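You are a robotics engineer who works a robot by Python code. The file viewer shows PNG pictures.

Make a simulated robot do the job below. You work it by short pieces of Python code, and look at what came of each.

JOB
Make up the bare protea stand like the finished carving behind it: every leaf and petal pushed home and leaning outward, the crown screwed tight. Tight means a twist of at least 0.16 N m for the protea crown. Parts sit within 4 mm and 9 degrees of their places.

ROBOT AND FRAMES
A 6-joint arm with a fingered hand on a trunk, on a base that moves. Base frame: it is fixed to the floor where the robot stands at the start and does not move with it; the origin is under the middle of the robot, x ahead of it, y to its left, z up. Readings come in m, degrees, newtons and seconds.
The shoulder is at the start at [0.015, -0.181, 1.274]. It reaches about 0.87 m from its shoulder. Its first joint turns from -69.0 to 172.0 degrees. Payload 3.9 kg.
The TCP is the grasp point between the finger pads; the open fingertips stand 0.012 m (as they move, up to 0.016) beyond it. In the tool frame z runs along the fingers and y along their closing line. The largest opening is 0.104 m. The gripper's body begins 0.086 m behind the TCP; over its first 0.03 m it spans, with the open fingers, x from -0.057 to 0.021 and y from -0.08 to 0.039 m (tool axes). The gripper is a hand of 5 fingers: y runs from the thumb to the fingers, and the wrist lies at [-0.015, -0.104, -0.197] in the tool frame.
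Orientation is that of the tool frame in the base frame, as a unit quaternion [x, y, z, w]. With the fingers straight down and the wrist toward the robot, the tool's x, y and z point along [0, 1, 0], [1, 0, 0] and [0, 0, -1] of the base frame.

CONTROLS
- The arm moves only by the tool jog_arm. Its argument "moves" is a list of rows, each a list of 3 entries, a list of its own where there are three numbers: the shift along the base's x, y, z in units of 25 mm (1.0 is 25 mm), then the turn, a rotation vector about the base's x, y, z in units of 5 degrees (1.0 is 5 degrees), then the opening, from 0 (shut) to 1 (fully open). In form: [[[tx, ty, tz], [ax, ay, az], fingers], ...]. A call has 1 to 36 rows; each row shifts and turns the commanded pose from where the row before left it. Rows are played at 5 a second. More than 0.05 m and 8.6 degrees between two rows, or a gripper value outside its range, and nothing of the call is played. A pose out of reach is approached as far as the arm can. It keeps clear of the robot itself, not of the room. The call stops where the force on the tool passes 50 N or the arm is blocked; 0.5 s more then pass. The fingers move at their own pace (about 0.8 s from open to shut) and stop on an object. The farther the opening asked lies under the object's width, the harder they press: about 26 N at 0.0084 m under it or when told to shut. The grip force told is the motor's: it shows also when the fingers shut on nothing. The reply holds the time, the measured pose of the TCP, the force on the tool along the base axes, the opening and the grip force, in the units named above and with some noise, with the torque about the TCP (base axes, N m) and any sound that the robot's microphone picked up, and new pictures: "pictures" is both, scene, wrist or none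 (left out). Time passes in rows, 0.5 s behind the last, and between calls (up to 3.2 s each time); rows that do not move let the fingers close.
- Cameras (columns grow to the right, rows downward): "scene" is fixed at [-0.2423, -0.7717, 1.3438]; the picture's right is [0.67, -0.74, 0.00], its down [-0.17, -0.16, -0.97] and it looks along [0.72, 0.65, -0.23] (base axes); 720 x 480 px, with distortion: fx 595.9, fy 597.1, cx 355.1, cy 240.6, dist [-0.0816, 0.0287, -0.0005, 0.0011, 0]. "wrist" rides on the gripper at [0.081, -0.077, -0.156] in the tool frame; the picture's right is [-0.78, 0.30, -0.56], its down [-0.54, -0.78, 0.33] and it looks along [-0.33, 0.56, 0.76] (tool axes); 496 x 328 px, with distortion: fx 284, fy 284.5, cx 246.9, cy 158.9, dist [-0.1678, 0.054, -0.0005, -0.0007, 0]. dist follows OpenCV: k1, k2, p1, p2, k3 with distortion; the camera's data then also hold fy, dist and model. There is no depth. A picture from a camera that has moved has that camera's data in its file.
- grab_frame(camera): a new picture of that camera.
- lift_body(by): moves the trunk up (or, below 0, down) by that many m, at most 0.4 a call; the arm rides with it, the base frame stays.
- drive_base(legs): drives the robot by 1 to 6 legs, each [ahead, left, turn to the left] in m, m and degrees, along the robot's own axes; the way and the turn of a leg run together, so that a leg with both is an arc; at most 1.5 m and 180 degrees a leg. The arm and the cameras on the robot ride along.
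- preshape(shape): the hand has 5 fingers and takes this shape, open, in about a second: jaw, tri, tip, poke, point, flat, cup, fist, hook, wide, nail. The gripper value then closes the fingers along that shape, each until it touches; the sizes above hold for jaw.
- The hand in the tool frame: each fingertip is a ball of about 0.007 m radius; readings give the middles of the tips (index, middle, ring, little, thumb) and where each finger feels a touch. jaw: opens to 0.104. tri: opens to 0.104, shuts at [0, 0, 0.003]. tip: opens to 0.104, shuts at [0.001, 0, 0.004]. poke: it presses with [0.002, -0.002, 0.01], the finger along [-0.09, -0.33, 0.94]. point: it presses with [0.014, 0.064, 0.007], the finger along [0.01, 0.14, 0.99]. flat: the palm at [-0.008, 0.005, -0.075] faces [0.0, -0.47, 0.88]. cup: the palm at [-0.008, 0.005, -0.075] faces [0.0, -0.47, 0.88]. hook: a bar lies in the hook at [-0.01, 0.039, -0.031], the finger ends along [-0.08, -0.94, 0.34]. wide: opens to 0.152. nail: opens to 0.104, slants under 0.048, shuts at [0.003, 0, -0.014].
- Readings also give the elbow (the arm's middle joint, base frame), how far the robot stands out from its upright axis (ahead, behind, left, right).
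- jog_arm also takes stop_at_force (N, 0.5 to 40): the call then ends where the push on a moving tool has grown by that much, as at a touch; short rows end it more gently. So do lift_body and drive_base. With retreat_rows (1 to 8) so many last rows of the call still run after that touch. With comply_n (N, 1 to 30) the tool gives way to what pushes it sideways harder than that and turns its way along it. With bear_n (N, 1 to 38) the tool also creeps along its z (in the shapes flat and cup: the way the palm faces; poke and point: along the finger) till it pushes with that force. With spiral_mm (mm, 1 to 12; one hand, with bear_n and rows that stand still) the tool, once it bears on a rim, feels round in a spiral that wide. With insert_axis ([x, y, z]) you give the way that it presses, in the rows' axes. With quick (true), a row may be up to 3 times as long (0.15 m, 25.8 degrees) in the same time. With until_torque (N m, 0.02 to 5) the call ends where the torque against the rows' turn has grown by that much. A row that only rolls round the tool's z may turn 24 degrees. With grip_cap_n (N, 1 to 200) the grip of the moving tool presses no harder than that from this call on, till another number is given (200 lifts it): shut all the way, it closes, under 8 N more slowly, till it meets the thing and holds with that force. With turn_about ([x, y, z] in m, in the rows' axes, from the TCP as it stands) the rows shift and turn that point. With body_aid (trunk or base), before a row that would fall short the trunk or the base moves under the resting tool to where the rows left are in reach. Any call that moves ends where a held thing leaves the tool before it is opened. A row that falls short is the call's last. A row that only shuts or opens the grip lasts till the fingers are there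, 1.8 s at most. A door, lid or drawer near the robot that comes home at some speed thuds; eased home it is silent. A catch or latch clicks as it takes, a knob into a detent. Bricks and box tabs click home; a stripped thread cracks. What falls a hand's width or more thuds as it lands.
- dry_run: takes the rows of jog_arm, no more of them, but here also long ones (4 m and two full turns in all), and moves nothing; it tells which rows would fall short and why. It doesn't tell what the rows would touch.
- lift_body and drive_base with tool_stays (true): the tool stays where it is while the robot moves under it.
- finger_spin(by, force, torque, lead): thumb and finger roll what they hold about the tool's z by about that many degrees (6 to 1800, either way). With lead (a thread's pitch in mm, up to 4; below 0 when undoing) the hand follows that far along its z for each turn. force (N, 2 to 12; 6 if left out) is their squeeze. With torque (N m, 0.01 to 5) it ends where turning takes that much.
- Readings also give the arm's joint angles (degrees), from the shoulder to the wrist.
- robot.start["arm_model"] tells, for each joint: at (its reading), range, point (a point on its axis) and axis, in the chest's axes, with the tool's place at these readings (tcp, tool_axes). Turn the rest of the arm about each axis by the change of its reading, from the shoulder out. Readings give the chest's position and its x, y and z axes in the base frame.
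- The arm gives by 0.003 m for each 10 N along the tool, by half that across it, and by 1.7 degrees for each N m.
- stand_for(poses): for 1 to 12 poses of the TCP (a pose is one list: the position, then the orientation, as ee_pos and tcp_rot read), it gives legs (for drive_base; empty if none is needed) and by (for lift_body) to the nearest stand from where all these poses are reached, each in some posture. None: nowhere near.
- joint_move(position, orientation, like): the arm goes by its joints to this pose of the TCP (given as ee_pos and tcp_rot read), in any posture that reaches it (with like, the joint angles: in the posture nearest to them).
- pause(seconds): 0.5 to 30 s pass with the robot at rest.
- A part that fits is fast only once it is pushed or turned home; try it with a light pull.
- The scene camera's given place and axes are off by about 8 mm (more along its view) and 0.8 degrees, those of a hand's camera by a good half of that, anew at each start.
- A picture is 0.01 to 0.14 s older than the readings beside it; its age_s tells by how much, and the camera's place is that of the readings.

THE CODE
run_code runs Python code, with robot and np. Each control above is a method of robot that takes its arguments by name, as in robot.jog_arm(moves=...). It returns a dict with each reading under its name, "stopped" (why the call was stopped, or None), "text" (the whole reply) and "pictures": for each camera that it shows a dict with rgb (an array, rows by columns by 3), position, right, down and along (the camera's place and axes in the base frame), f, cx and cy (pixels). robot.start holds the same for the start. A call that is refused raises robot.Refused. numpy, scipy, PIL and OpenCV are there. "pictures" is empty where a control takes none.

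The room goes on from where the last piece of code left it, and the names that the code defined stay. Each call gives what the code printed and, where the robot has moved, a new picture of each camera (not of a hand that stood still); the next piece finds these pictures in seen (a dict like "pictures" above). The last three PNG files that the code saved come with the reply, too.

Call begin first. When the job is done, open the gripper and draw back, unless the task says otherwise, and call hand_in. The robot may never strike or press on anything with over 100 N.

Request:
begin()

```text
The code runs in /workdir/runs/start0.
time_s: 0.0
ee_pos: [0.443, -0.2454, 1.178]
tcp_rot: [0.708, 0.706, -0.001, 0.0]
ft_force: [0.1, -0.1, 0.7]
torque: [0.02, 0.02, 0.0]
finger_gap: 0.1036
grasp_force: 0.0
shape: jaw
fingertips: [[0.0054, 0.0578, 0.0029], [-0.011, 0.0595, 0.0044], [-0.0277, 0.0584, 0.0002], [-0.0434, 0.0572, -0.0197], [0.0002, -0.0587, 0.0026]]
joint angles: [-10.3, 143.1, 0.0, 134.0, 72.6, -24.7, 80.6]
elbow: [0.0947, -0.381, 1.5264]
trunk travel left (down, up): [-0.377, 0.08]
robot x, y, heading: [-0.0002, -0.0006, 0.1]
stands out: [0.518, 0.286, 0.287, 0.436]
chest position: [-0.0362, 0.0187, 1.275]
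chest axes: [[1.0, -0.0001, -0.0095], [0.0, 0.9999, -0.0132], [0.0095, 0.0132, 0.9999]]
at 0 s; pictures: scene, wrist
```

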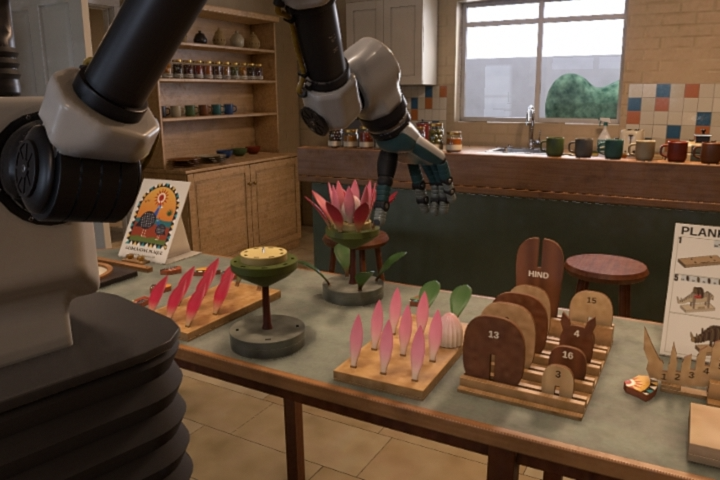

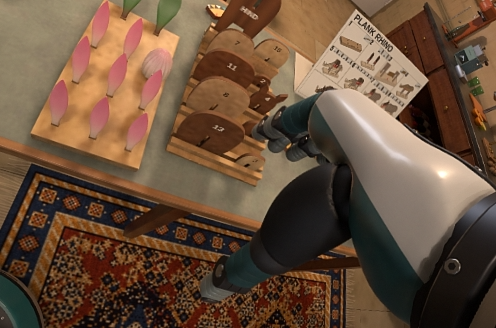

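```python
from PIL import Image
import cv2, json
print(robot.start.keys())
for k,v in robot.start.items():
    if k not in('pictures',): print(k, v)
for c,p in robot.start['pictures'].items():
    print(c,{k:v for k,v in p.items() if k!='rgb'})
s=robot.start['pictures']['scene']['rgb']
Image.fromarray(s[160:420,110:500]).resize((1560,1040),Image.LANCZOS).save('a.png')
w=robot.start['pictures']['wrist']['rgb']
Image.fromarray(w).resize((1488,984),Image.LANCZOS).save('b.png')
```

```text
dict_keys(['stopped', 'text', 'time_s', 'ee_pos', 'tcp_rot', 'ft_force', 'torque', 'finger_gap', 'grasp_force', 'shape', 'fingertips', 'joint angles', 'elbow', 'trunk travel left (down, up)', 'robot x, y, heading', 'stands out', 'chest position', 'chest axes', 'pictures', 'arm_model'])
stopped None
text time_s: 0.0
ee_pos: [0.443, -0.2454, 1.178]
tcp_rot: [0.708, 0.706, -0.001, 0.0]
ft_force: [0.1, -0.1, 0.7]
torque: [0.02, 0.02, 0.0]
finger_gap: 0.1036
grasp_force: 0.0
shape: jaw
fingertips: [[0.0054, 0.0578, 0.0029], [-0.011, 0.0595, 0.0044], [-0.0277, 0.0584, 0.0002], [-0.0434, 0.0572, -0.0197], [0.0002, -0.0587, 0.0026]]
joint angles: [-10.3, 143.1, 0.0, 134.0, 72.6, -24.7, 80.6]
elbow: [0.0947, -0.381, 1.5264]
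trunk travel left (down, up): [-0.377, 0.08]
robot x, y, heading: [-0.0002, -0.0006, 0.1]
stands out: [0.518, 0.286, 0.287, 0.436]
chest position: [-0.0362, 0.0187, 1.275]
chest axes: [[1.0, -0.0001, -0.0095], [0.0, 0.9999, -0.0132], [0.0095, 0.0132, 0.9999]]
time_s 0.0
ee_pos [0.443, -0.2454, 1.178]
tcp_rot [0.708, 0.706, -0.001, 0.0]
ft_force [0.1, -0.1, 0.7]
torque [0.02, 0.02, 0.0]
finger_gap 0.1036
grasp_force 0.0
shape jaw
fingertips [[0.0054, 0.0578, 0.0029], [-0.011, 0.0595, 0.0044], [-0.0277, 0.0584, 0.0002], [-0.0434, 0.0572, -0.0197], [0.0002, -0.0587, 0.0026]]
joint angles [-10.3, 143.1, 0.0, 134.0, 72.6, -24.7, 80.6]
elbow [0.0947, -0.381, 1.5264]
trunk travel left (down, up) [-0.377, 0.08]
robot x, y, heading [-0.0002, -0.0006, 0.1]
stands out [0.518, 0.286, 0.287, 0.436]
chest position [-0.0362, 0.0187, 1.275]
chest axes [[1.0, -0.0001, -0.0095], [0.0, 0.9999, -0.0132], [0.0095, 0.0132, 0.9999]]
arm_model {'at': [-10.27, 143.06, 0.0, 134.01, 72.56, -24.66, 80.59], 'range': [[-66.0, 170.0], [-23.0, 147.0], [0.0, 0.0], [2.0, 144.0], [-164.0, 164.0], [-115.0, 115.0], [-172.0, 172.0]], 'point': [[0.0513, -0.1284, -0.0024], [0.0513, -0.1981, -0.0033], [0.0662, -0.2588, 0.0738], [0.1302, -0.4004, 0.2483], [0.2122, -0.3721, 0.1957], [0.385, -0.2953, 0.0931], [0.4181, -0.2943, 0.0492]], 'axis': [[0.0001, -0.9999, -0.0132], [-0.9824, -0.0026, 0.187], [0.0, 0.0, 0.0], [0.1123, 0.7914, 0.6009], [0.6026, 0.4266, -0.6744], [0.7874, -0.1806, 0.5894], [0.6018, 0.0179, -0.7985]], 'slides': [False, False, False, False, False, False, False], 'tcp': [0.4895, -0.2758, -0.1038], 'tool_axes': [[0.0031, 0.9997, 0.0247], [1.0, -0.0031, -0.0001], [-0.0001, 0.0247, -0.9997]]}
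scene {'position': array([-0.2423, -0.7717,  1.3438]), 'right': array([ 0.6702, -0.7422,  0.    ]), 'down': array([-0.1725, -0.1558, -0.9726]), 'along': array([ 0.7219,  0.6518, -0.2324]), 'f': 595.9, 'cx': 355.1, 'cy': 240.6, 'fy': 597.1, 'dist': array([-0.0816,  0.0287, -0.0005,  0.0011,  0.    ]), 'model': 'radial', 'age_s': 0.073}
wrist {'position': array([ 0.3645, -0.1637,  1.3323]), 'right': array([ 0.2937, -0.7761,  0.5581]), 'down': array([-0.7782, -0.5332, -0.3318]), 'along': array([ 0.5551, -0.3369, -0.7605]), 'f': 284.0, 'cx': 246.9, 'cy': 158.9, 'fy': 284.5, 'dist': array([-0.1678,  0.054 , -0.0005, -0.0007,  0.    ]), 'model': 'radial', 'age_s': 0.094}
at 0 s; pictures: a.png, b.png
```

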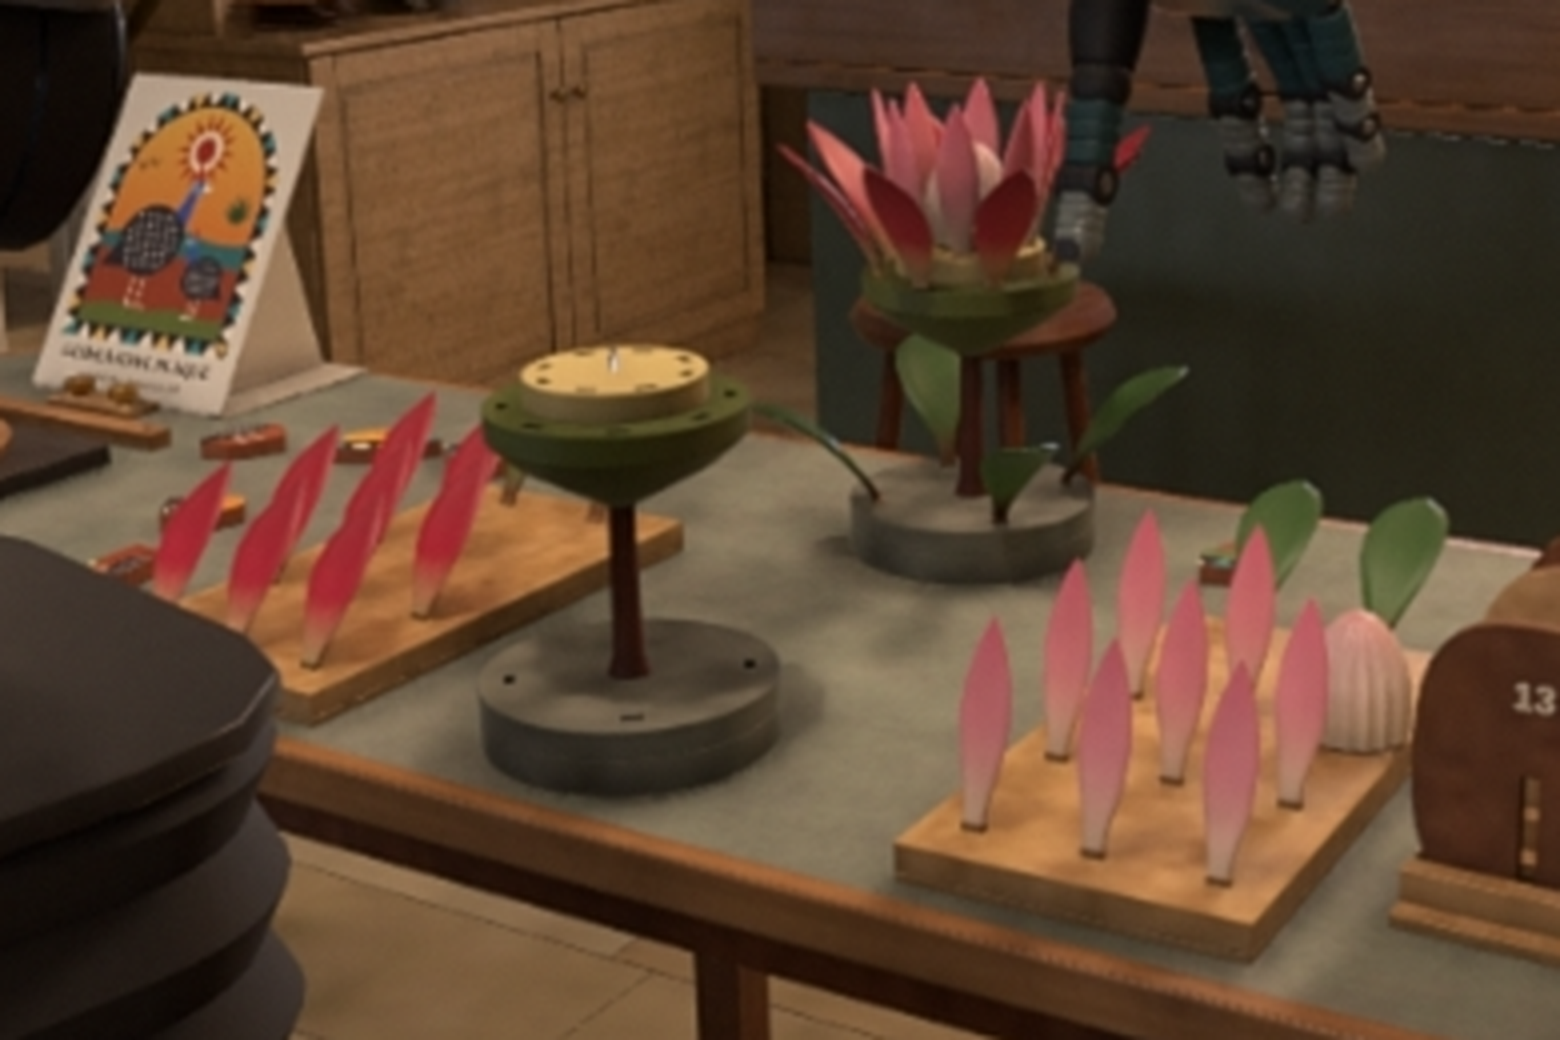

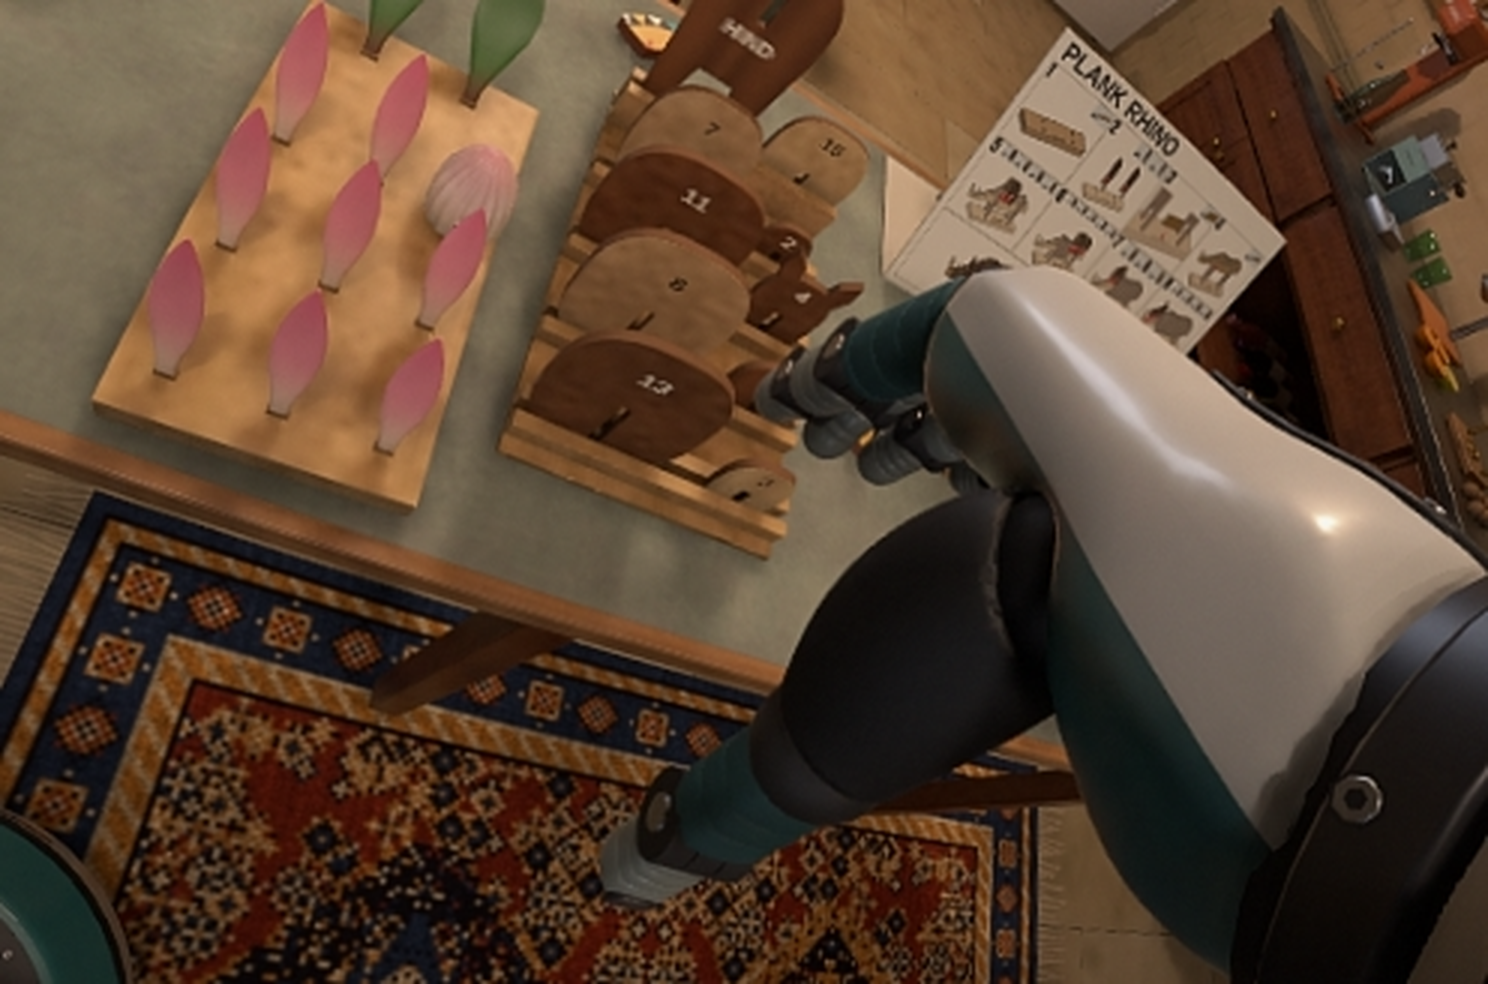

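```python
from scipy.spatial.transform import Rotation as Rot
from scipy.optimize import least_squares
from PIL import ImageDraw
import pickle, os, time
np.set_printoptions(precision=4,suppress=True,linewidth=160)
def Kof(p): return np.array([[p['f'],0,p['cx']],[0,p['fy'],p['cy']],[0,0,1.]])
def Rof(p):
    M=np.array([p['right'],p['down'],p['along']]).T
    u,s,vt=np.linalg.svd(M); return u@vt
def ray(p,uv):
    x=cv2.undistortPointsIter(np.array(uv,float).reshape(-1,1,2),Kof(p),np.array(p['dist'],float),None,None,(3,50,1e-9)).reshape(-1,2)
    d=np.c_[x,np.ones(len(x))]@Rof(p).T
    d/=np.linalg.norm(d,axis=1)[:,None]
    return d[0] if np.ndim(uv)==1 else d
def proj(p,X):
    X=np.array(X,float); Y=(X.reshape(-1,3)-p['position'])@Rof(p)
    x=Y[:,0]/Y[:,2]; y=Y[:,1]/Y[:,2]; k1,k2,p1,p2,k3=p['dist']; r2=x*x+y*y
    g=1+k1*r2+k2*r2*r2+k3*r2**3
    xd=x*g+2*p1*x*y+p2*(r2+2*x*x); yd=y*g+p1*(r2+2*y*y)+2*p2*x*y
    o=np.c_[p['f']*xd+p['cx'],p['fy']*yd+p['cy']]
    return o[0] if X.ndim==1 else o
def tri(obs):
    A=np.zeros((3,3));b=np.zeros(3)
    for p,uv in obs:
        d=ray(p,uv);M=np.eye(3)-np.outer(d,d);A+=M;b+=M@p['position']
    X=np.linalg.solve(A,b)
    return X,[np.round(proj(p,X)-uv,1) for p,uv in obs]
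def onz(p,uv,z):
    d=ray(p,uv); return p['position']+d*(z-p['position'][2])/d[2]
S0=robot.start['pictures']['scene'];W0=robot.start['pictures']['wrist']
def sa(u,v): return np.array([110+(u+.5)/4-.5,160+(v+.5)/4-.5])
def wb(u,v): return np.array([(u+.5)/3-.5,(v+.5)/3-.5])
for n,a,b in [('c1',(895,845),(93,402)),('c2',(1252,925),(416,505)),('p1',(974,828),(165,376)),('p2',(1094,854),(279,415)),('p3',(1219,882),(384,452)),('tip1',(995,617),(190,240)),('tip3',(1242,660),(441,338)),('p4',(1057,758),(227,248)),('p7',(1135,695),(283,143))]:
    print(n,tri([(S0,sa(*a)),(W0,wb(*b))]))
```

```text
c1 (array([ 0.5322, -0.0096,  0.8189]), [array([-1.7,  0. ]), array([ 2.2, -0.3])])
c2 (array([ 0.5819, -0.1919,  0.8187]), [array([-1.5,  0.5]), array([ 1.5, -0.4])])
p1 (array([ 0.5666, -0.0308,  0.8225]), [array([-1.9,  0.2]), array([ 2.3, -0.3])])
p2 (array([ 0.5837, -0.0949,  0.8226]), [array([-1.8,  0.4]), array([ 2. , -0.4])])
p3 (array([ 0.6   , -0.1584,  0.8224]), [array([-1.8,  0.6]), array([ 1.9, -0.5])])
tip1 (array([ 0.5925, -0.0229,  0.9253]), [array([-1.4,  0.2]), array([ 2.1, -0.2])])
tip3 (array([ 0.6268, -0.1503,  0.9253]), [array([-1.2,  0.5]), array([ 1.5, -0.4])])
p4 (array([ 0.66  , -0.0065,  0.8223]), [array([-1.6,  0.3]), array([ 1.9, -0.2])])
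p7 (array([0.753 , 0.0155, 0.8234]), [array([-1.9,  0.5]), array([ 2.2, -0.3])])
at 0 s; pictures: none, as the robot has not moved
```

```python
for n,a,z in [('standbase front bottom',(630,792),0.80),('standbase top centre',(629,677),0.835),('model base top centre',(970,497),0.835),('c1 bottom',(895,880),0.80),('red c',(310,692),0.82),('red c far',(682,520),0.82),('red1',(312,664),.82),('red2',(423,615),.82)]:
    print(n,onz(S0,sa(*a),z))
P=onz(S0,sa(629,677),0.835)
for z in np.arange(0.8,1.1,0.02):
    print(z,(proj(S0,[P[0],P[1],z])-[110,160])*4)
print(robot.stand_for([[0.55,0.15,1.0,0.7071,0.7071,0,0]]))
```

```text
standbase front bottom [0.5121 0.166  0.8   ]
standbase top centre [0.5633 0.2262 0.835 ]
model base top centre [0.9434 0.3103 0.835 ]
c1 bottom [ 0.5343 -0.012   0.8   ]
red c [0.4461 0.3732 0.82  ]
red c far [0.8023 0.4564 0.82  ]
red1 [0.4712 0.4104 0.82  ]
red2 [0.5656 0.4313 0.82  ]
0.8 [629.8487 732.7365]
0.8200000000000001 [628.5061 700.1272]
0.8400000000000001 [627.1648 667.2585]
0.8600000000000001 [625.8251 634.1304]
0.8800000000000001 [624.4872 600.7428]
0.9000000000000001 [623.1516 567.0957]
0.9200000000000002 [621.8186 533.1892]
0.9400000000000002 [620.4886 499.0238]
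0.9600000000000002 [619.1618 464.5997]
0.9800000000000002 [617.8386 429.9176]
1.0000000000000002 [616.5193 394.978 ]
1.0200000000000002 [615.2044 359.7818]
1.0400000000000003 [613.8941 324.3299]
1.0600000000000003 [612.5888 288.6233]
1.0800000000000003 [611.2888 252.6632]
1.1000000000000003 [609.9945 216.4509]
Traceback (most recent call last):
  File "code3", line 7, in <module>
    print(robot.stand_for([[0.55,0.15,1.0,0.7071,0.7071,0,0]]))
          ~~~~~~~~~~~~~~~^^^^^^^^^^^^^^^^^^^^^^^^^^^^^^^^^^^^^
TypeError: Robot.__getattr__.<locals>.call() takes 0 positional arguments but 1 was given
at 0 s; pictures: none, as the robot has not moved
```

```python
ST={'last':robot.start}
LOG=[]
def upd(r):
    ST['last']=r; return r
def pose(r=None):
    r=r or ST['last']; return np.array(r['ee_pos'],float),Rot.from_quat(r['tcp_rot'])
def rows_to(p0,R0,p1,R1,g,step=0.04,astep=7.5,nmin=1):
    d=np.array(p1)-p0; rv=np.degrees((R1*R0.inv()).as_rotvec())
    n=max(nmin,int(np.ceil(max(np.linalg.norm(d)/step,np.linalg.norm(rv)/astep))))
    return [[list(map(float,d/n/0.025)),list(map(float,rv/n/5)),float(g)] for i in range(n)]
G={'g':1.0}
def brief(r):
    print('t%.0f'%r['time_s'],'p',np.array(r['ee_pos']),'F',r['ft_force'],'T',r['torque'],'gap',r['finger_gap'],'gf',r['grasp_force'],'J',r['joint angles'],'STOP:' +str(r['stopped']) if r['stopped'] else '')
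def jog(rows,quiet=False,**kw):
    r=None
    for i in range(0,len(rows),36):
        r=upd(robot.jog_arm(moves=rows[i:i+36],**kw))
        if r['stopped']: break
    if not quiet: brief(r)
    return r
def go(p,R=None,g=None,step=0.04,astep=7.5,quiet=False,**kw):
    p0,R0=pose()
    if R is None: R=R0
    if g is not None: G['g']=g
    return jog(rows_to(p0,R0,p,R,G['g'],step,astep),quiet=quiet,**kw)
def dry(p,R):
    p0,R0=pose(); r=robot.dry_run(moves=rows_to(p0,R0,p,R,G['g'],0.1,15)); return r['text']
RD=Rot.from_matrix(np.array([[0,1,0],[1,0,0],[0,0,-1.]]).T)
def Rz(a): return Rot.from_euler('z',a,degrees=True)
def Ry(a): return Rot.from_euler('y',a,degrees=True)
def Rx(a): return Rot.from_euler('x',a,degrees=True)
PICS={}
def snap(name,cam='wrist'):
    r=robot.grab_frame(camera=cam); p=r['pictures'][cam]
    if 'ee_pos' in r: upd(r)
    p['tcp']=pose(); PICS[name]=p; return p
def show(p,fn='a.png',box=None,s=3,pts=None,lines=None,grid=False):
    im=p['rgb']; 
    if box is None: box=(0,0,im.shape[1],im.shape[0])
    x0,y0,x1,y1=map(int,box); x0=max(x0,0);y0=max(y0,0);x1=min(x1,im.shape[1]);y1=min(y1,im.shape[0])
    I=Image.fromarray(im[y0:y1,x0:x1]).resize(((x1-x0)*s,(y1-y0)*s),Image.BICUBIC)
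    D=ImageDraw.Draw(I)
    f=lambda q:((q[0]-x0+.5)*s-.5,(q[1]-y0+.5)*s-.5)
    if grid:
        for x in range((x0+grid-1)//grid*grid,x1,grid):
            a=f((x,y0)); D.line([(a[0],0),(a[0],8)],fill=(255,255,0)); D.text((a[0]+2,8),str(x),fill=(255,255,0))
        for y in range((y0+grid-1)//grid*grid,y1,grid):
            a=f((x0,y)); D.line([(0,a[1]),(8,a[1])],fill=(255,255,0)); D.text((10,a[1]-4),str(y),fill=(255,255,0))
    if pts is not None:
        for q in pts:
            a=f(q); D.ellipse([a[0]-2,a[1]-2,a[0]+2,a[1]+2],fill=(0,255,255))
    if lines is not None:
        for L in lines: D.line([f(q) for q in L],fill=(0,255,255))
    if fn: I.save(fn)
    return I
print(dry([0.46,0.10,1.22],RD))
r=robot.grab_frame(camera='wrist'); print(r.keys(), r['text'])
```

```text
would fall short: row 1, 2, 3, 4 (row 1: joint 2 at its end (1 is at the shoulder); short by 0.081 m and 0.0 degrees; no clear posture reaches the last pose from here; it does with the base -0.212 m ahead and 0.212 to the left; with body_aid the robot looks for a place from which the rows are in reach)
fingertips at the last pose, as now bent (base frame): [[0.518, 0.104, 1.216], [0.519, 0.087, 1.215], [0.519, 0.07, 1.219], [0.517, 0.055, 1.238], [0.401, 0.098, 1.217]]
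dict_keys(['stopped', 'text', 'taken', 'pictures']) taken
at 0 s; pictures: scene, wrist
```

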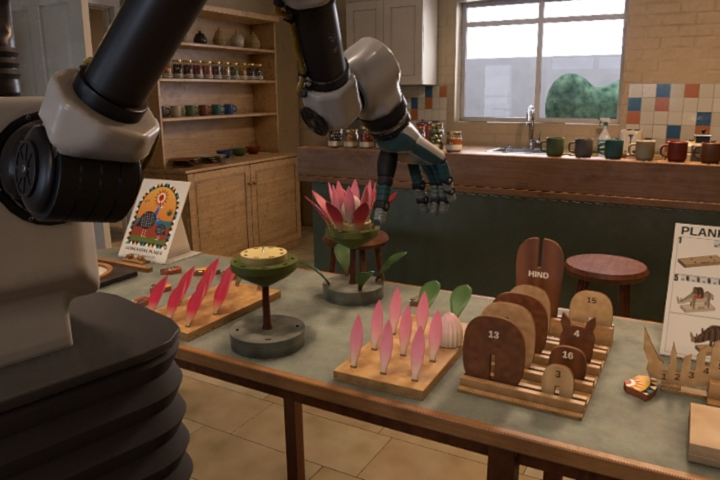

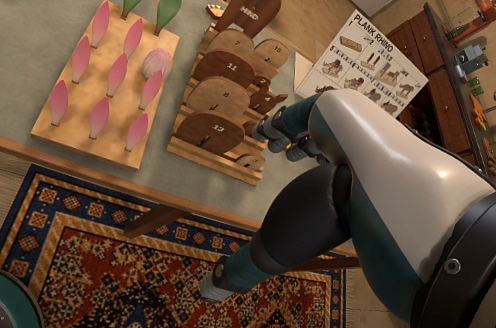

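```python
AM=robot.start['arm_model']
Q0=np.array(AM['at']);AX=np.array(AM['axis']);PT=np.array(AM['point']);RNG=np.array(AM['range'])
IDX=[0,1,3,4,5,6]
for i in IDX: AX[i]/=np.linalg.norm(AX[i])
TA=np.array(AM['tool_axes']).T
u,s_,vt=np.linalg.svd(TA);TA=u@vt
def rodr(a,t):
    K=np.array([[0,-a[2],a[1]],[a[2],0,-a[0]],[-a[1],a[0],0]]);return np.eye(3)+np.sin(t)*K+(1-np.cos(t))*K@K
def fk(q,full=False):
    R=np.eye(3);t=np.zeros(3);axs=[];pts=[]
    for i in IDX:
        axs.append(R@AX[i]);pts.append(R@PT[i]+t)
        Ri=rodr(AX[i],np.radians(q[i]-Q0[i]));t=R@(PT[i]-Ri@PT[i])+t;R=R@Ri
    p=R@np.array(AM['tcp'])+t
    return (p,R@TA,np.array(axs),np.array(pts)) if full else (p,R@TA)
def chest(r=None):
    r=r or ST['last']; M=np.array(r['chest axes']).T; u,s,vt=np.linalg.svd(M); return np.array(r['chest position']),u@vt
def ik(pc,Rc,q,it=60):
    q=np.array(q,float)
    for k in range(it):
        p,R,axs,pts=fk(q,True)
        e=np.r_[pc-p,0.3*Rot.from_matrix(Rc@R.T).as_rotvec()]
        if np.linalg.norm(e)<2e-4: return q,True
        J=np.r_[np.cross(axs,p-pts).T,0.3*axs.T]
        dq=J.T@np.linalg.solve(J@J.T+1e-4*np.eye(6),e)
        m=np.abs(dq).max()
        if m>0.5: dq*=0.5/m
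        q[IDX]+=np.degrees(dq)
        q=np.clip(q,RNG[:,0],RNG[:,1])
    return q,False
def margin(q): return min(min(q[i]-RNG[i,0],RNG[i,1]-q[i]) for i in IDX)
rng=np.random.default_rng(0)
def ikall(p,R,ch=None,n=30):
    c,C=ch or chest(); pc=C.T@(np.array(p)-c);Rc=C.T@R.as_matrix();out=[]
    for k in range(n):
        q,ok=ik(pc,Rc,rng.uniform(RNG[:,0],RNG[:,1]),40)
        if ok and not any(np.abs(q-o).max()<3 for o in out): out.append(q)
    return out
c,C=chest();p,R=fk(Q0);print(C@p+c, C@R)
t=time.time()
for q in ikall(*pose(),n=60): print(q.round(0), C@fk(q,True)[3][2]+c)
print(time.time()-t)
print(fk(np.zeros(7),True))
```

```text
[ 0.4523 -0.2585  1.1702] [[ 0.0033  0.9999 -0.0096]
 [ 0.9999 -0.0032  0.0115]
 [ 0.0115 -0.0096 -0.9999]]
[ -11.  146.    0.  114.  -64.   25. -146.] [ 0.1011 -0.3656  1.5353]
[ -8. 146.   0. 136.  71. -24.  84.] [ 0.0895 -0.3657  1.5388]
0.7247729301452637
(array([ 0.0085, -0.2336, -0.858 ]), array([[-0.0002,  0.7932, -0.6089],
       [ 0.9999,  0.0081,  0.0103],
       [ 0.0131, -0.6089, -0.7932]]), array([[ 0.0001, -0.9999, -0.0132],
       [-1.    , -0.0003,  0.0089],
       [ 0.0001, -0.9999, -0.0132],
       [-0.0089,  0.0132, -0.9999],
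       [ 0.0001, -0.9999, -0.0131],
       [-0.0089,  0.0132, -0.9999]]), array([[ 0.0513, -0.1284, -0.0024],
       [ 0.0513, -0.1981, -0.0033],
       [ 0.0783, -0.1937, -0.3345],
       [ 0.0476, -0.1924, -0.4312],
       [ 0.0458, -0.2514, -0.6381],
       [ 0.0453, -0.2507, -0.6931]]))
at 0 s; pictures: none, as the robot has not moved
```

```python
for a in [(0,440),(400,590),(750,715)]: print('edge',onz(W0,wb(*a),0.80))
for a in [(280,760),(700,905),(1200,1040)]: print('edge s',onz(S0,sa(*a),0.80))
print('far',onz(S0,sa(1100,485),0.8),onz(S0,sa(1560,555),0.8))
# tool offset correction
c,C=chest();p,R=fk(Q0);off=(C@R).T@(pose()[0]-(C@p+c));print(off)
AM['tcp']=list(np.array(AM['tcp'])+TA@off)
ch0=(np.array([-0.036,0.019,1.355]),np.eye(3))
t=time.time()
for x in [0.35,0.45,0.55]:
  for y in [-0.45,-0.3,-0.15,0,0.15]:
    s=''
    for yaw in range(-180,180,30):
        qs=ikall([x,y,1.08],Rz(yaw)*RD,ch0,n=10)
        s+=' %3d'%max([margin(q) for q in qs]) if qs else '   .'
    print(x,'%5.2f'%y,s)
print(time.time()-t)
```

```text
edge [0.4909 0.021  0.8   ]
edge [ 0.5331 -0.2093  0.8   ]
edge [ 0.577  -0.4741  0.8   ]
edge s [0.4052 0.3425 0.8   ]
edge s [0.4508 0.0395 0.8   ]
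edge s [ 0.5133 -0.2176  0.8   ]
far [1.1141 0.3312 0.8   ] [ 1.2017 -0.0138  0.8   ]
[ 0.0132 -0.0094 -0.0076]
0.35 -0.45    .  11   0  24   .   .   .   .   .  25  15  13
0.35 -0.30    .   .   .   .   .  10   .   .  39  26  15   .
0.35 -0.15    .   .   .   .   .   .   3   5  18   1   .   .
0.35  0.00    .   .   .   .   .   .   .   .   .   .   .   .
0.35  0.15    .   .   .   .   .   .   .   .   .   .   .   .
0.45 -0.45    .   .   .   7  26  32  33  44  18   0   .   .
0.45 -0.30    .   .   .   .   5  13  20  25  21   8   .   .
0.45 -0.15    .   .   .   .   .   .   5   6  14   .   .   .
0.45  0.00    .   .   .   .   .   .   .   .   8   .   .   .
0.45  0.15    .   .   .   .   .   .   .   .   .   .   .   .
0.55 -0.45    .   .   1  10  19  28  32  33  14   .   .   .
0.55 -0.30    .   .   .   3  13  18  21  27  11   6   .   .
0.55 -0.15    .   .   .   1   5   3  11  14  18   7   .   .
0.55  0.00    .   .   .   .   .   .   .   .  11  12   6   .
0.55  0.15    .   .   .   .   .   .   .   .   .   4   .   .
23.45926856994629
at 0 s; pictures: none, as the robot has not moved
```

```python
r=upd(robot.lift_body(by=0.06));brief(r)
print(dry([0.42,-0.25,1.2],Rz(70)*RD))
r=go([0.42,-0.25,1.2],Rz(70)*RD)
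p=snap('w1');show(p,'a.png',s=3,grid=50)
```

```text
t1 p [ 0.4419 -0.2454  1.2357] F [0.5, 0.1, 0.2] T [0.03, 0.0, 0.01] gap 0.1036 gf 0.0 J [-12.4, 143.3, 0.0, 133.1, 71.8, -24.1, 81.2] 
would fall short: row 3, 4, 5 (row 3: joint 2 at its end (1 is at the shoulder); short by 0.005 m and 14.0 degrees; another posture of the arm reaches the last pose; with body_aid the robot looks for a place from which the rows are in reach)
fingertips at the last pose, as now bent (base frame): [[0.435, -0.195, 1.198], [0.451, -0.2, 1.197], [0.467, -0.206, 1.201], [0.48, -0.213, 1.22], [0.401, -0.307, 1.199]]
t3 p [ 0.4299 -0.2495  1.2198] F [0.4, 0.3, 0.3] T [0.03, 0.02, 0.01] gap 0.1036 gf 0.1 J [-12.3, 142.6, 0.0, 129.5, 118.0, -10.7, 11.1]
at 3 s; pictures: scene, wrist, a.png
```

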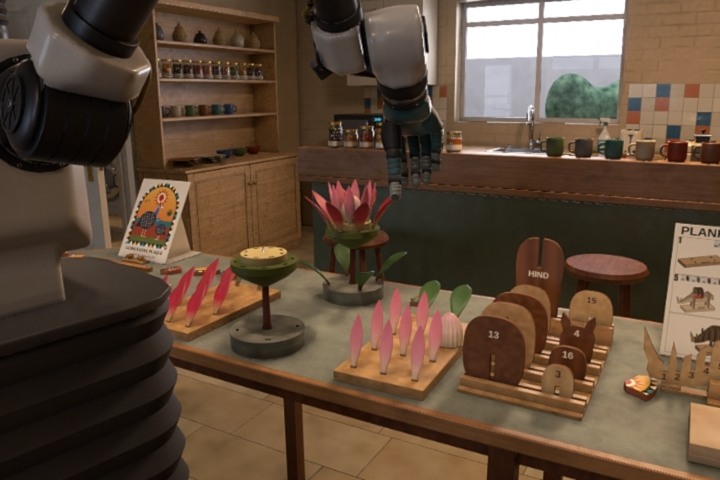

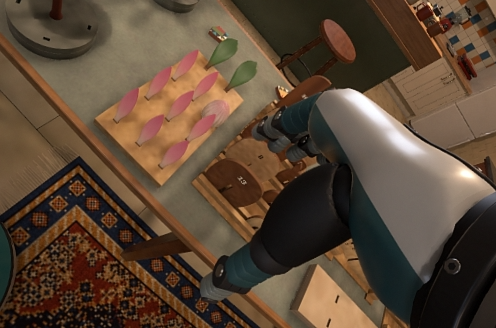

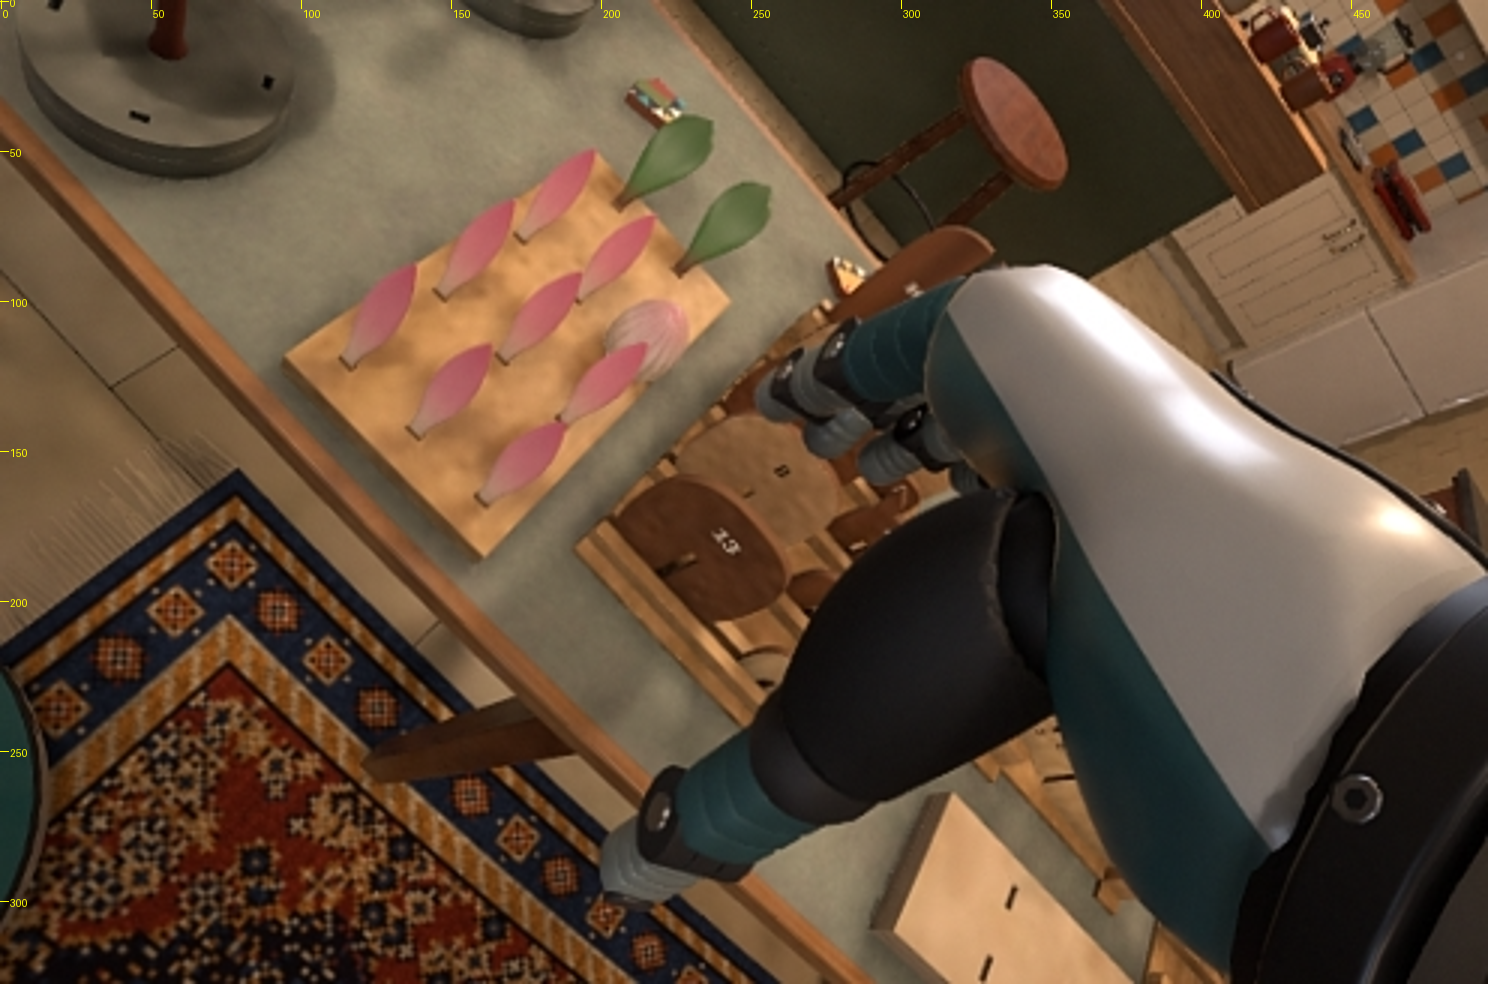

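```python
def base(r=None):
    r=r or ST['last']; return np.array(r['robot x, y, heading'],float)
def drive_to(x,y,h,**kw):
    b=base(); a=np.radians(b[2]); d=np.array([x,y])-b[:2]
    dh=(h-b[2]+180)%360-180
    loc=np.array([np.cos(a)*d[0]+np.sin(a)*d[1],-np.sin(a)*d[0]+np.cos(a)*d[1]])
    legs=[]
    if np.linalg.norm(loc)>0.003: legs.append([float(loc[0]),float(loc[1]),0.])
    if abs(dh)>0.5: legs.append([0.,0.,float(dh)])
    r=upd(robot.drive_base(legs=legs,**kw)); brief(r); print(base(),r['stands out']); return r
r=drive_to(-0.06,0.30,14)
print(r['text'])
p=snap('w2');show(p,'a.png',s=3,grid=50)
```

```text
t6 p [0.4179 0.1617 1.2177] F [-0.1, 0.4, 0.7] T [0.02, 0.02, 0.05] gap 0.1038 gf 0.1 J [-11.1, 147.4, 0.0, 132.3, 119.7, -8.0, 13.1] 
[-0.0596  0.301  14.    ] [0.512, 0.29, 0.284, 0.438]
time_s: 6.5
ee_pos: [0.4179, 0.1617, 1.2177]
tcp_rot: [0.399, 0.917, 0.004, 0.011]
ft_force: [-0.1, 0.4, 0.7]
torque: [0.02, 0.02, 0.05]
finger_gap: 0.1038
grasp_force: 0.1
shape: jaw
fingertips: [[0.0054, 0.0578, 0.0029], [-0.011, 0.0595, 0.0044], [-0.0277, 0.0584, 0.0002], [-0.0434, 0.0572, -0.0197], [0.0002, -0.0587, 0.0026]]
joint angles: [-11.1, 147.4, 0.0, 132.3, 119.7, -8.0, 13.1]
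elbow: [0.1187, -0.0283, 1.6013]
trunk travel left (down, up): [-0.437, 0.02]
robot x, y, heading: [-0.0596, 0.301, 14.0]
stands out: [0.512, 0.29, 0.284, 0.438]
chest position: [-0.0874, 0.2897, 1.3335]
chest axes: [[0.9705, 0.2411, -0.002], [-0.2411, 0.9705, 0.0025], [0.0026, -0.0019, 1.0]]
at 6 s; pictures: scene, wrist, a.png
```

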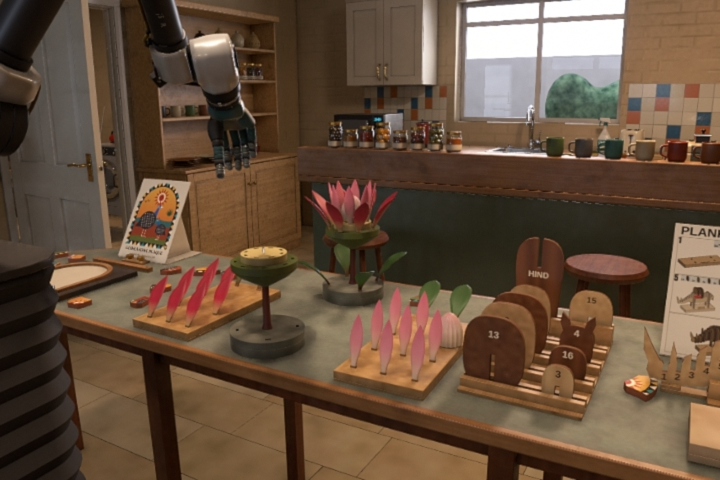

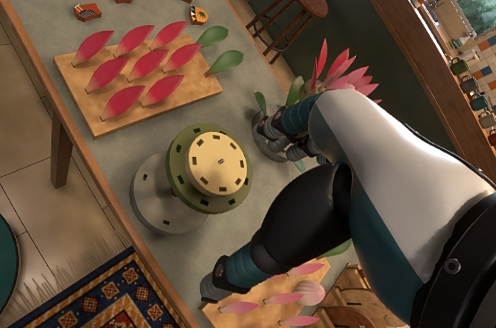

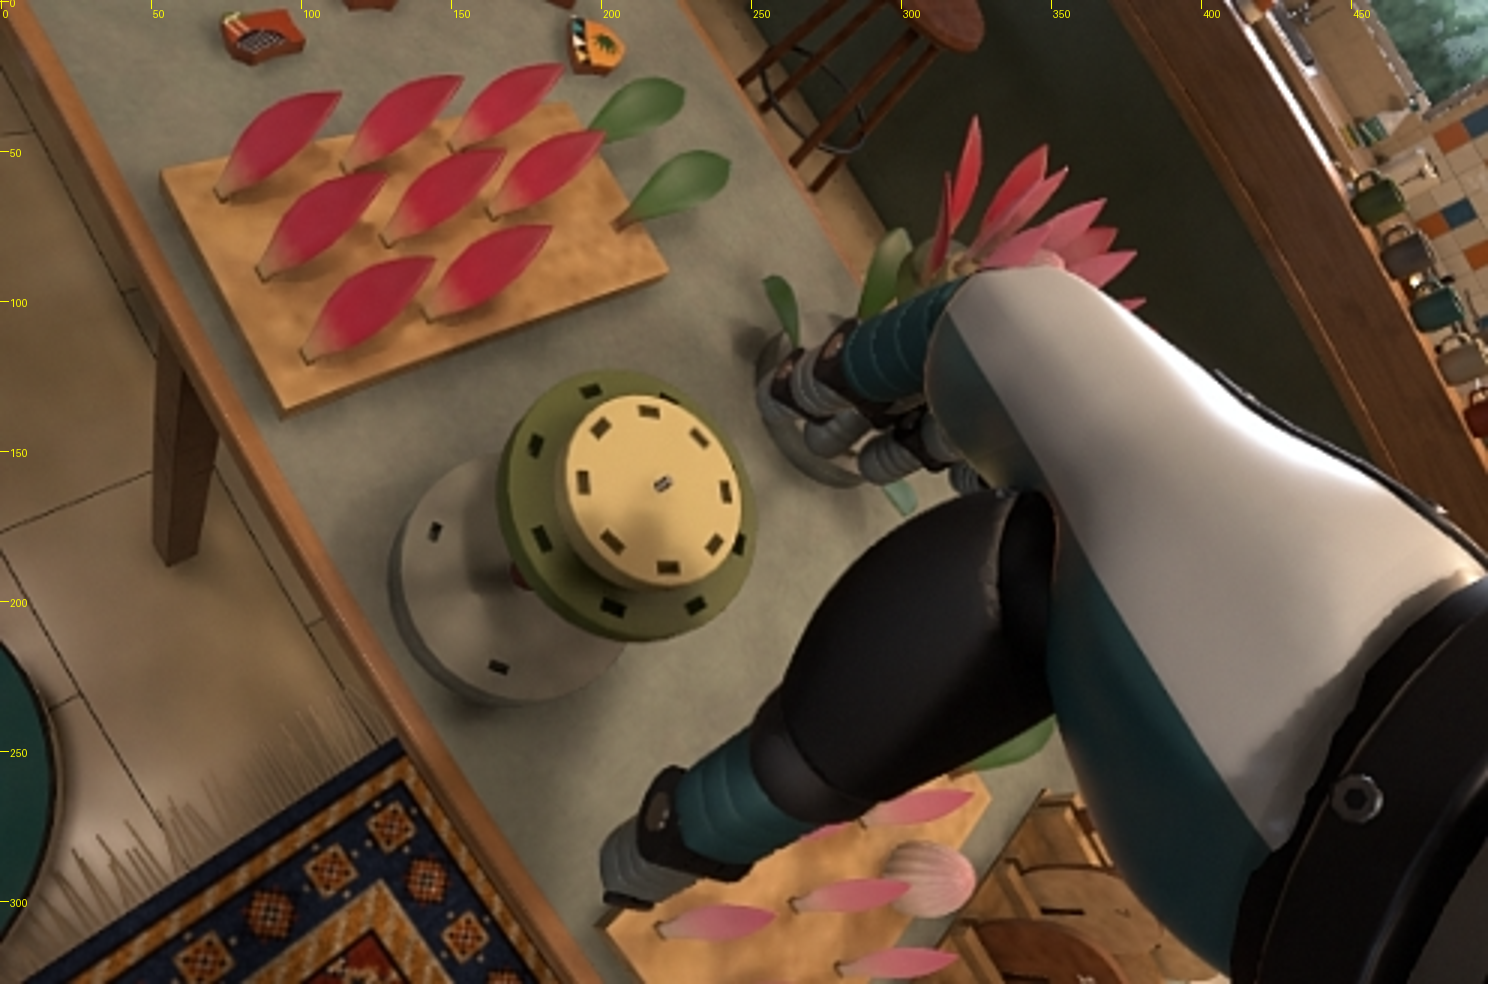

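```python
p=snap('s2','scene')
print(tri([(PICS['w2'],wb(668,480)),(S0,sa(614,346))]))
r=drive_to(-0.03,0.42,14)
p=snap('w3');show(p,'a.png',s=3,grid=50)
```

```text
(array([0.5622, 0.2346, 1.0245]), [array([3.6, 0.4]), array([-2.2,  1.3])])
t8 p [0.448  0.2787 1.2176] F [0.4, 0.0, 0.6] T [0.04, 0.0, -0.01] gap 0.1038 gf 0.1 J [-11.0, 146.5, 0.0, 132.2, 118.2, -8.6, 14.1] 
[-0.0305  0.4196 14.    ] [0.512, 0.314, 0.284, 0.444]
at 8 s; pictures: scene, wrist, a.png
```

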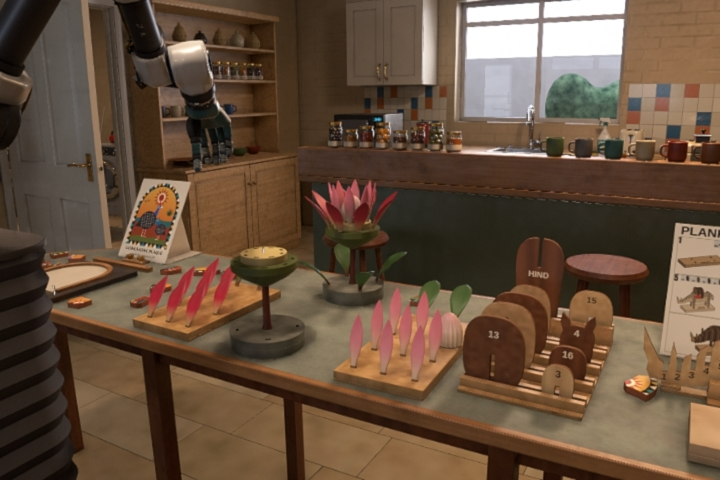

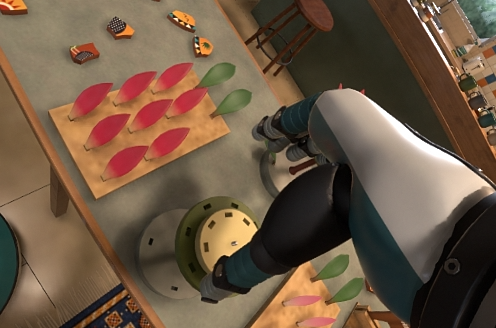

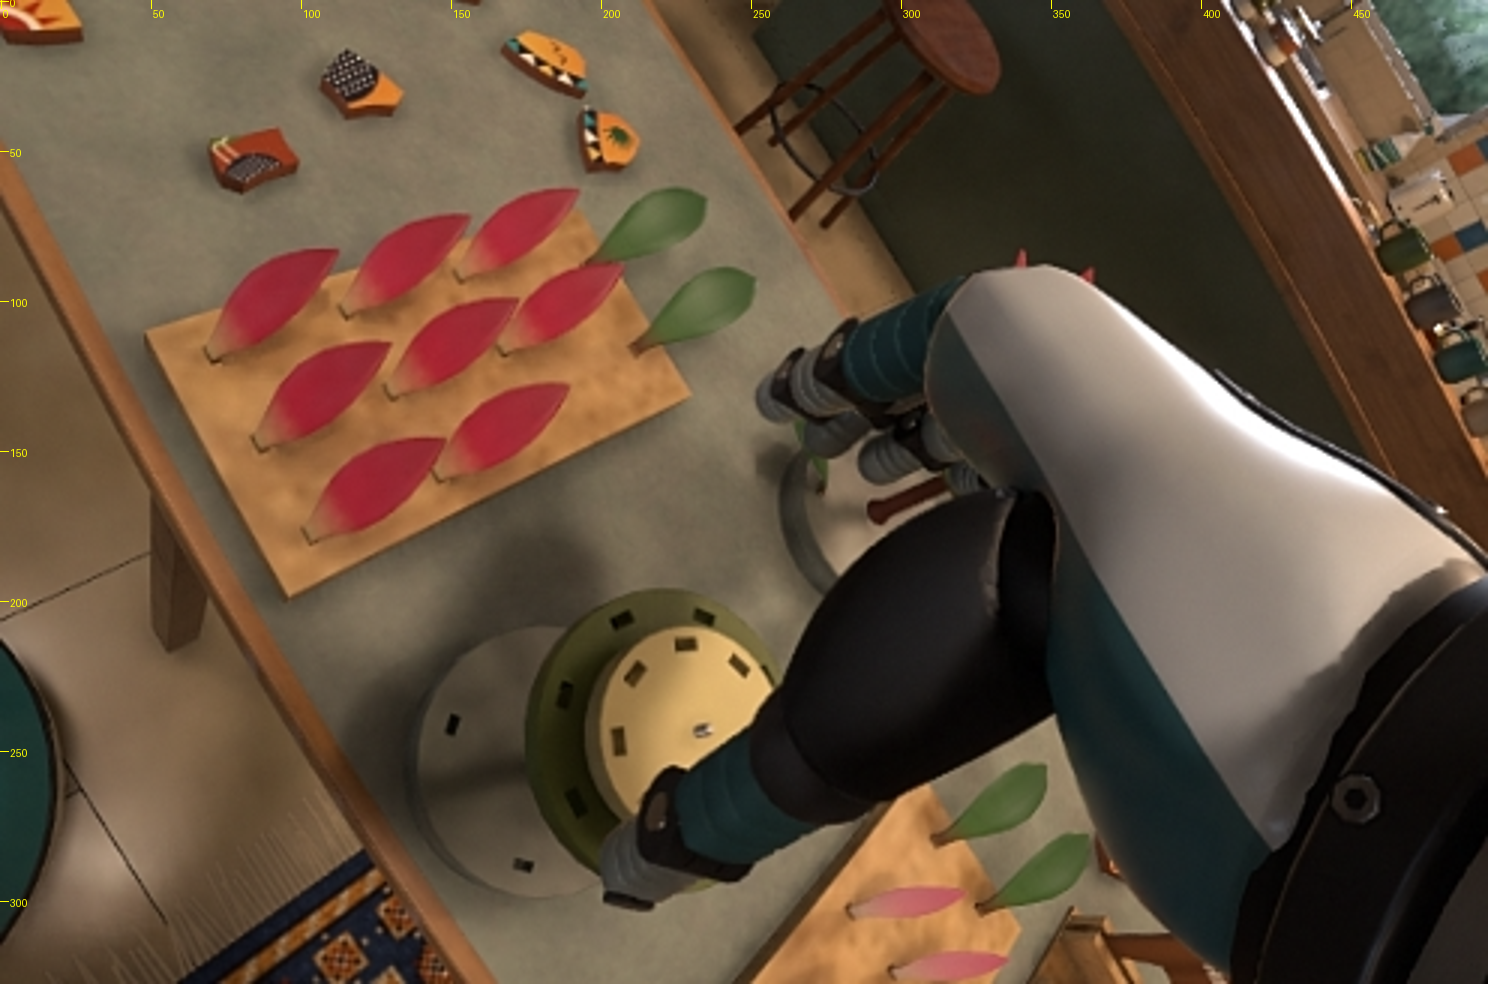

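```python
r=drive_to(-0.055,0.55,14)
p=PICS['w3'];tp,tR=p['tcp']
CAMp=tR.inv().apply(p['position']-tp);CAMR=tR.inv().as_matrix()@Rof(p);print(CAMp,CAMR)
def path_ok(p1,R1,q=None,p0=None,R0=None,ch=None):
    if p0 is None: p0,R0=pose()
    if q is None: q=np.array(ST['last']['joint angles'],float)
    c,C=ch or chest(); rv=(R1*R0.inv()).as_rotvec()
    n=max(1,int(np.ceil(max(np.linalg.norm(np.array(p1)-p0)/0.03,np.degrees(np.linalg.norm(rv))/6))))
    m=99;jump=0
    for k in range(1,n+1):
        p=p0+(np.array(p1)-p0)*k/n;R=Rot.from_rotvec(rv*k/n)*R0
        q2,ok=ik(C.T@(p-c),C.T@R.as_matrix(),q,30)
        jump=max(jump,np.abs(q2-q).max());q=q2
        if not ok: return False,q,k/n,jump
        m=min(m,margin(q))
    return True,q,m,jump
SC=np.array([0.562,0.234,1.01])
def viewpose(R,target,uv,dist):
    x=np.array([(uv[0]-246.9)/284,(uv[1]-158.9)/284,1]);x*=dist/np.linalg.norm(x)
    return np.array(target)-R.apply(CAMp+CAMR@x)
for yaw in range(-90,121,30):
    R=Rz(yaw)*RD;p=viewpose(R,SC,(170,140),0.27)
    print(yaw,p,path_ok(p,R),[ (q.round(0),round(margin(q))) for q in ikall(p,R,n=10)])
```

```text
t11 p [0.4226 0.4134 1.2176] F [0.7, 0.1, 0.3] T [0.0, 0.0, -0.02] gap 0.1038 gf 0.0 J [-11.0, 146.6, 0.0, 132.3, 118.2, -8.6, 14.1] 
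[-0.0576  0.5537 13.8   ] [0.512, 0.318, 0.284, 0.443]
[ 0.0817 -0.0782 -0.1543] [[-0.7763 -0.5346 -0.3339]
 [ 0.2963 -0.7771  0.5553]
 [-0.5564  0.3321  0.7617]]
-90 [0.5032 0.2928 1.0872] (False, array([-13.8699, 147.    ,   0.    , 130.1906, 146.2946,  -1.6527,  -1.7397]), 0.043478260869565216, np.float64(28.09459196938174)) []
-60 [0.4817 0.2556 1.0872] (False, array([-13.9278, 147.    ,   0.    , 129.4959, 150.4696,  -2.3534,  -6.3041]), 0.05555555555555555, np.float64(32.269574364327795)) [(array([-37., 139.,   0., 125.,  66., -60., 146.]), 8)]
-30 [0.4816 0.2125 1.0872] (False, array([-14.3653, 147.    ,   0.    , 127.1861, 161.0659,  -4.2328, -17.5475]), 0.07692307692307693, np.float64(42.86592968258002)) [(array([  11.,   74.,    0.,  106., -135.,   84., -123.]), 29), (array([  9.,  51.,   0., 120.,  23., -99.,  58.]), 16)]
0 [0.5032 0.1752 1.0872] (False, array([-15.6981, 147.    ,   0.    , 123.4933, 164.    ,  -7.0095, -30.1476]), 0.1, np.float64(45.8)) [(array([ -13.,   97.,    0.,   89.,  -96.,   41., -161.]), 11)]
30 [0.5404 0.1537 1.0872] (False, array([-14.0728, 147.    ,   0.    , 127.3698, 142.766 ,  -7.0154,  -8.0887]), 0.09090909090909091, np.float64(24.56602551659863)) [(array([  28.,   63.,    0.,   64., -103.,   74.,  139.]), 33), (array([ 23.,  61.,   0.,  89.,  70., -77., -17.]), 38), (array([-40., 111.,   0.,  72., -17.,  32., 114.]), 26)]
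60 [0.5835 0.1536 1.0872] (False, array([-13.1919, 143.3897,   0.    , 129.8295, 114.5705,  -9.7206,  12.7816]), 0.08333333333333333, np.float64(3.629468873937995)) [(array([ 59.,  43.,   0.,  49.,  58., -99., -65.]), 16)]
90 [0.6208 0.1752 1.0872] (False, array([-14.266 , 147.    ,   0.    , 128.9245, 124.5833,  -5.7912,   3.4497]), 0.08333333333333333, np.float64(10.650261328532993)) []
120 [0.6423 0.2124 1.0872] (False, array([-14.4737, 147.    ,   0.    , 129.2723, 119.8184,  -4.3068,   6.7487]), 0.07692307692307693, np.float64(7.351316864130959)) []
at 11 s; pictures: scene, wrist
```

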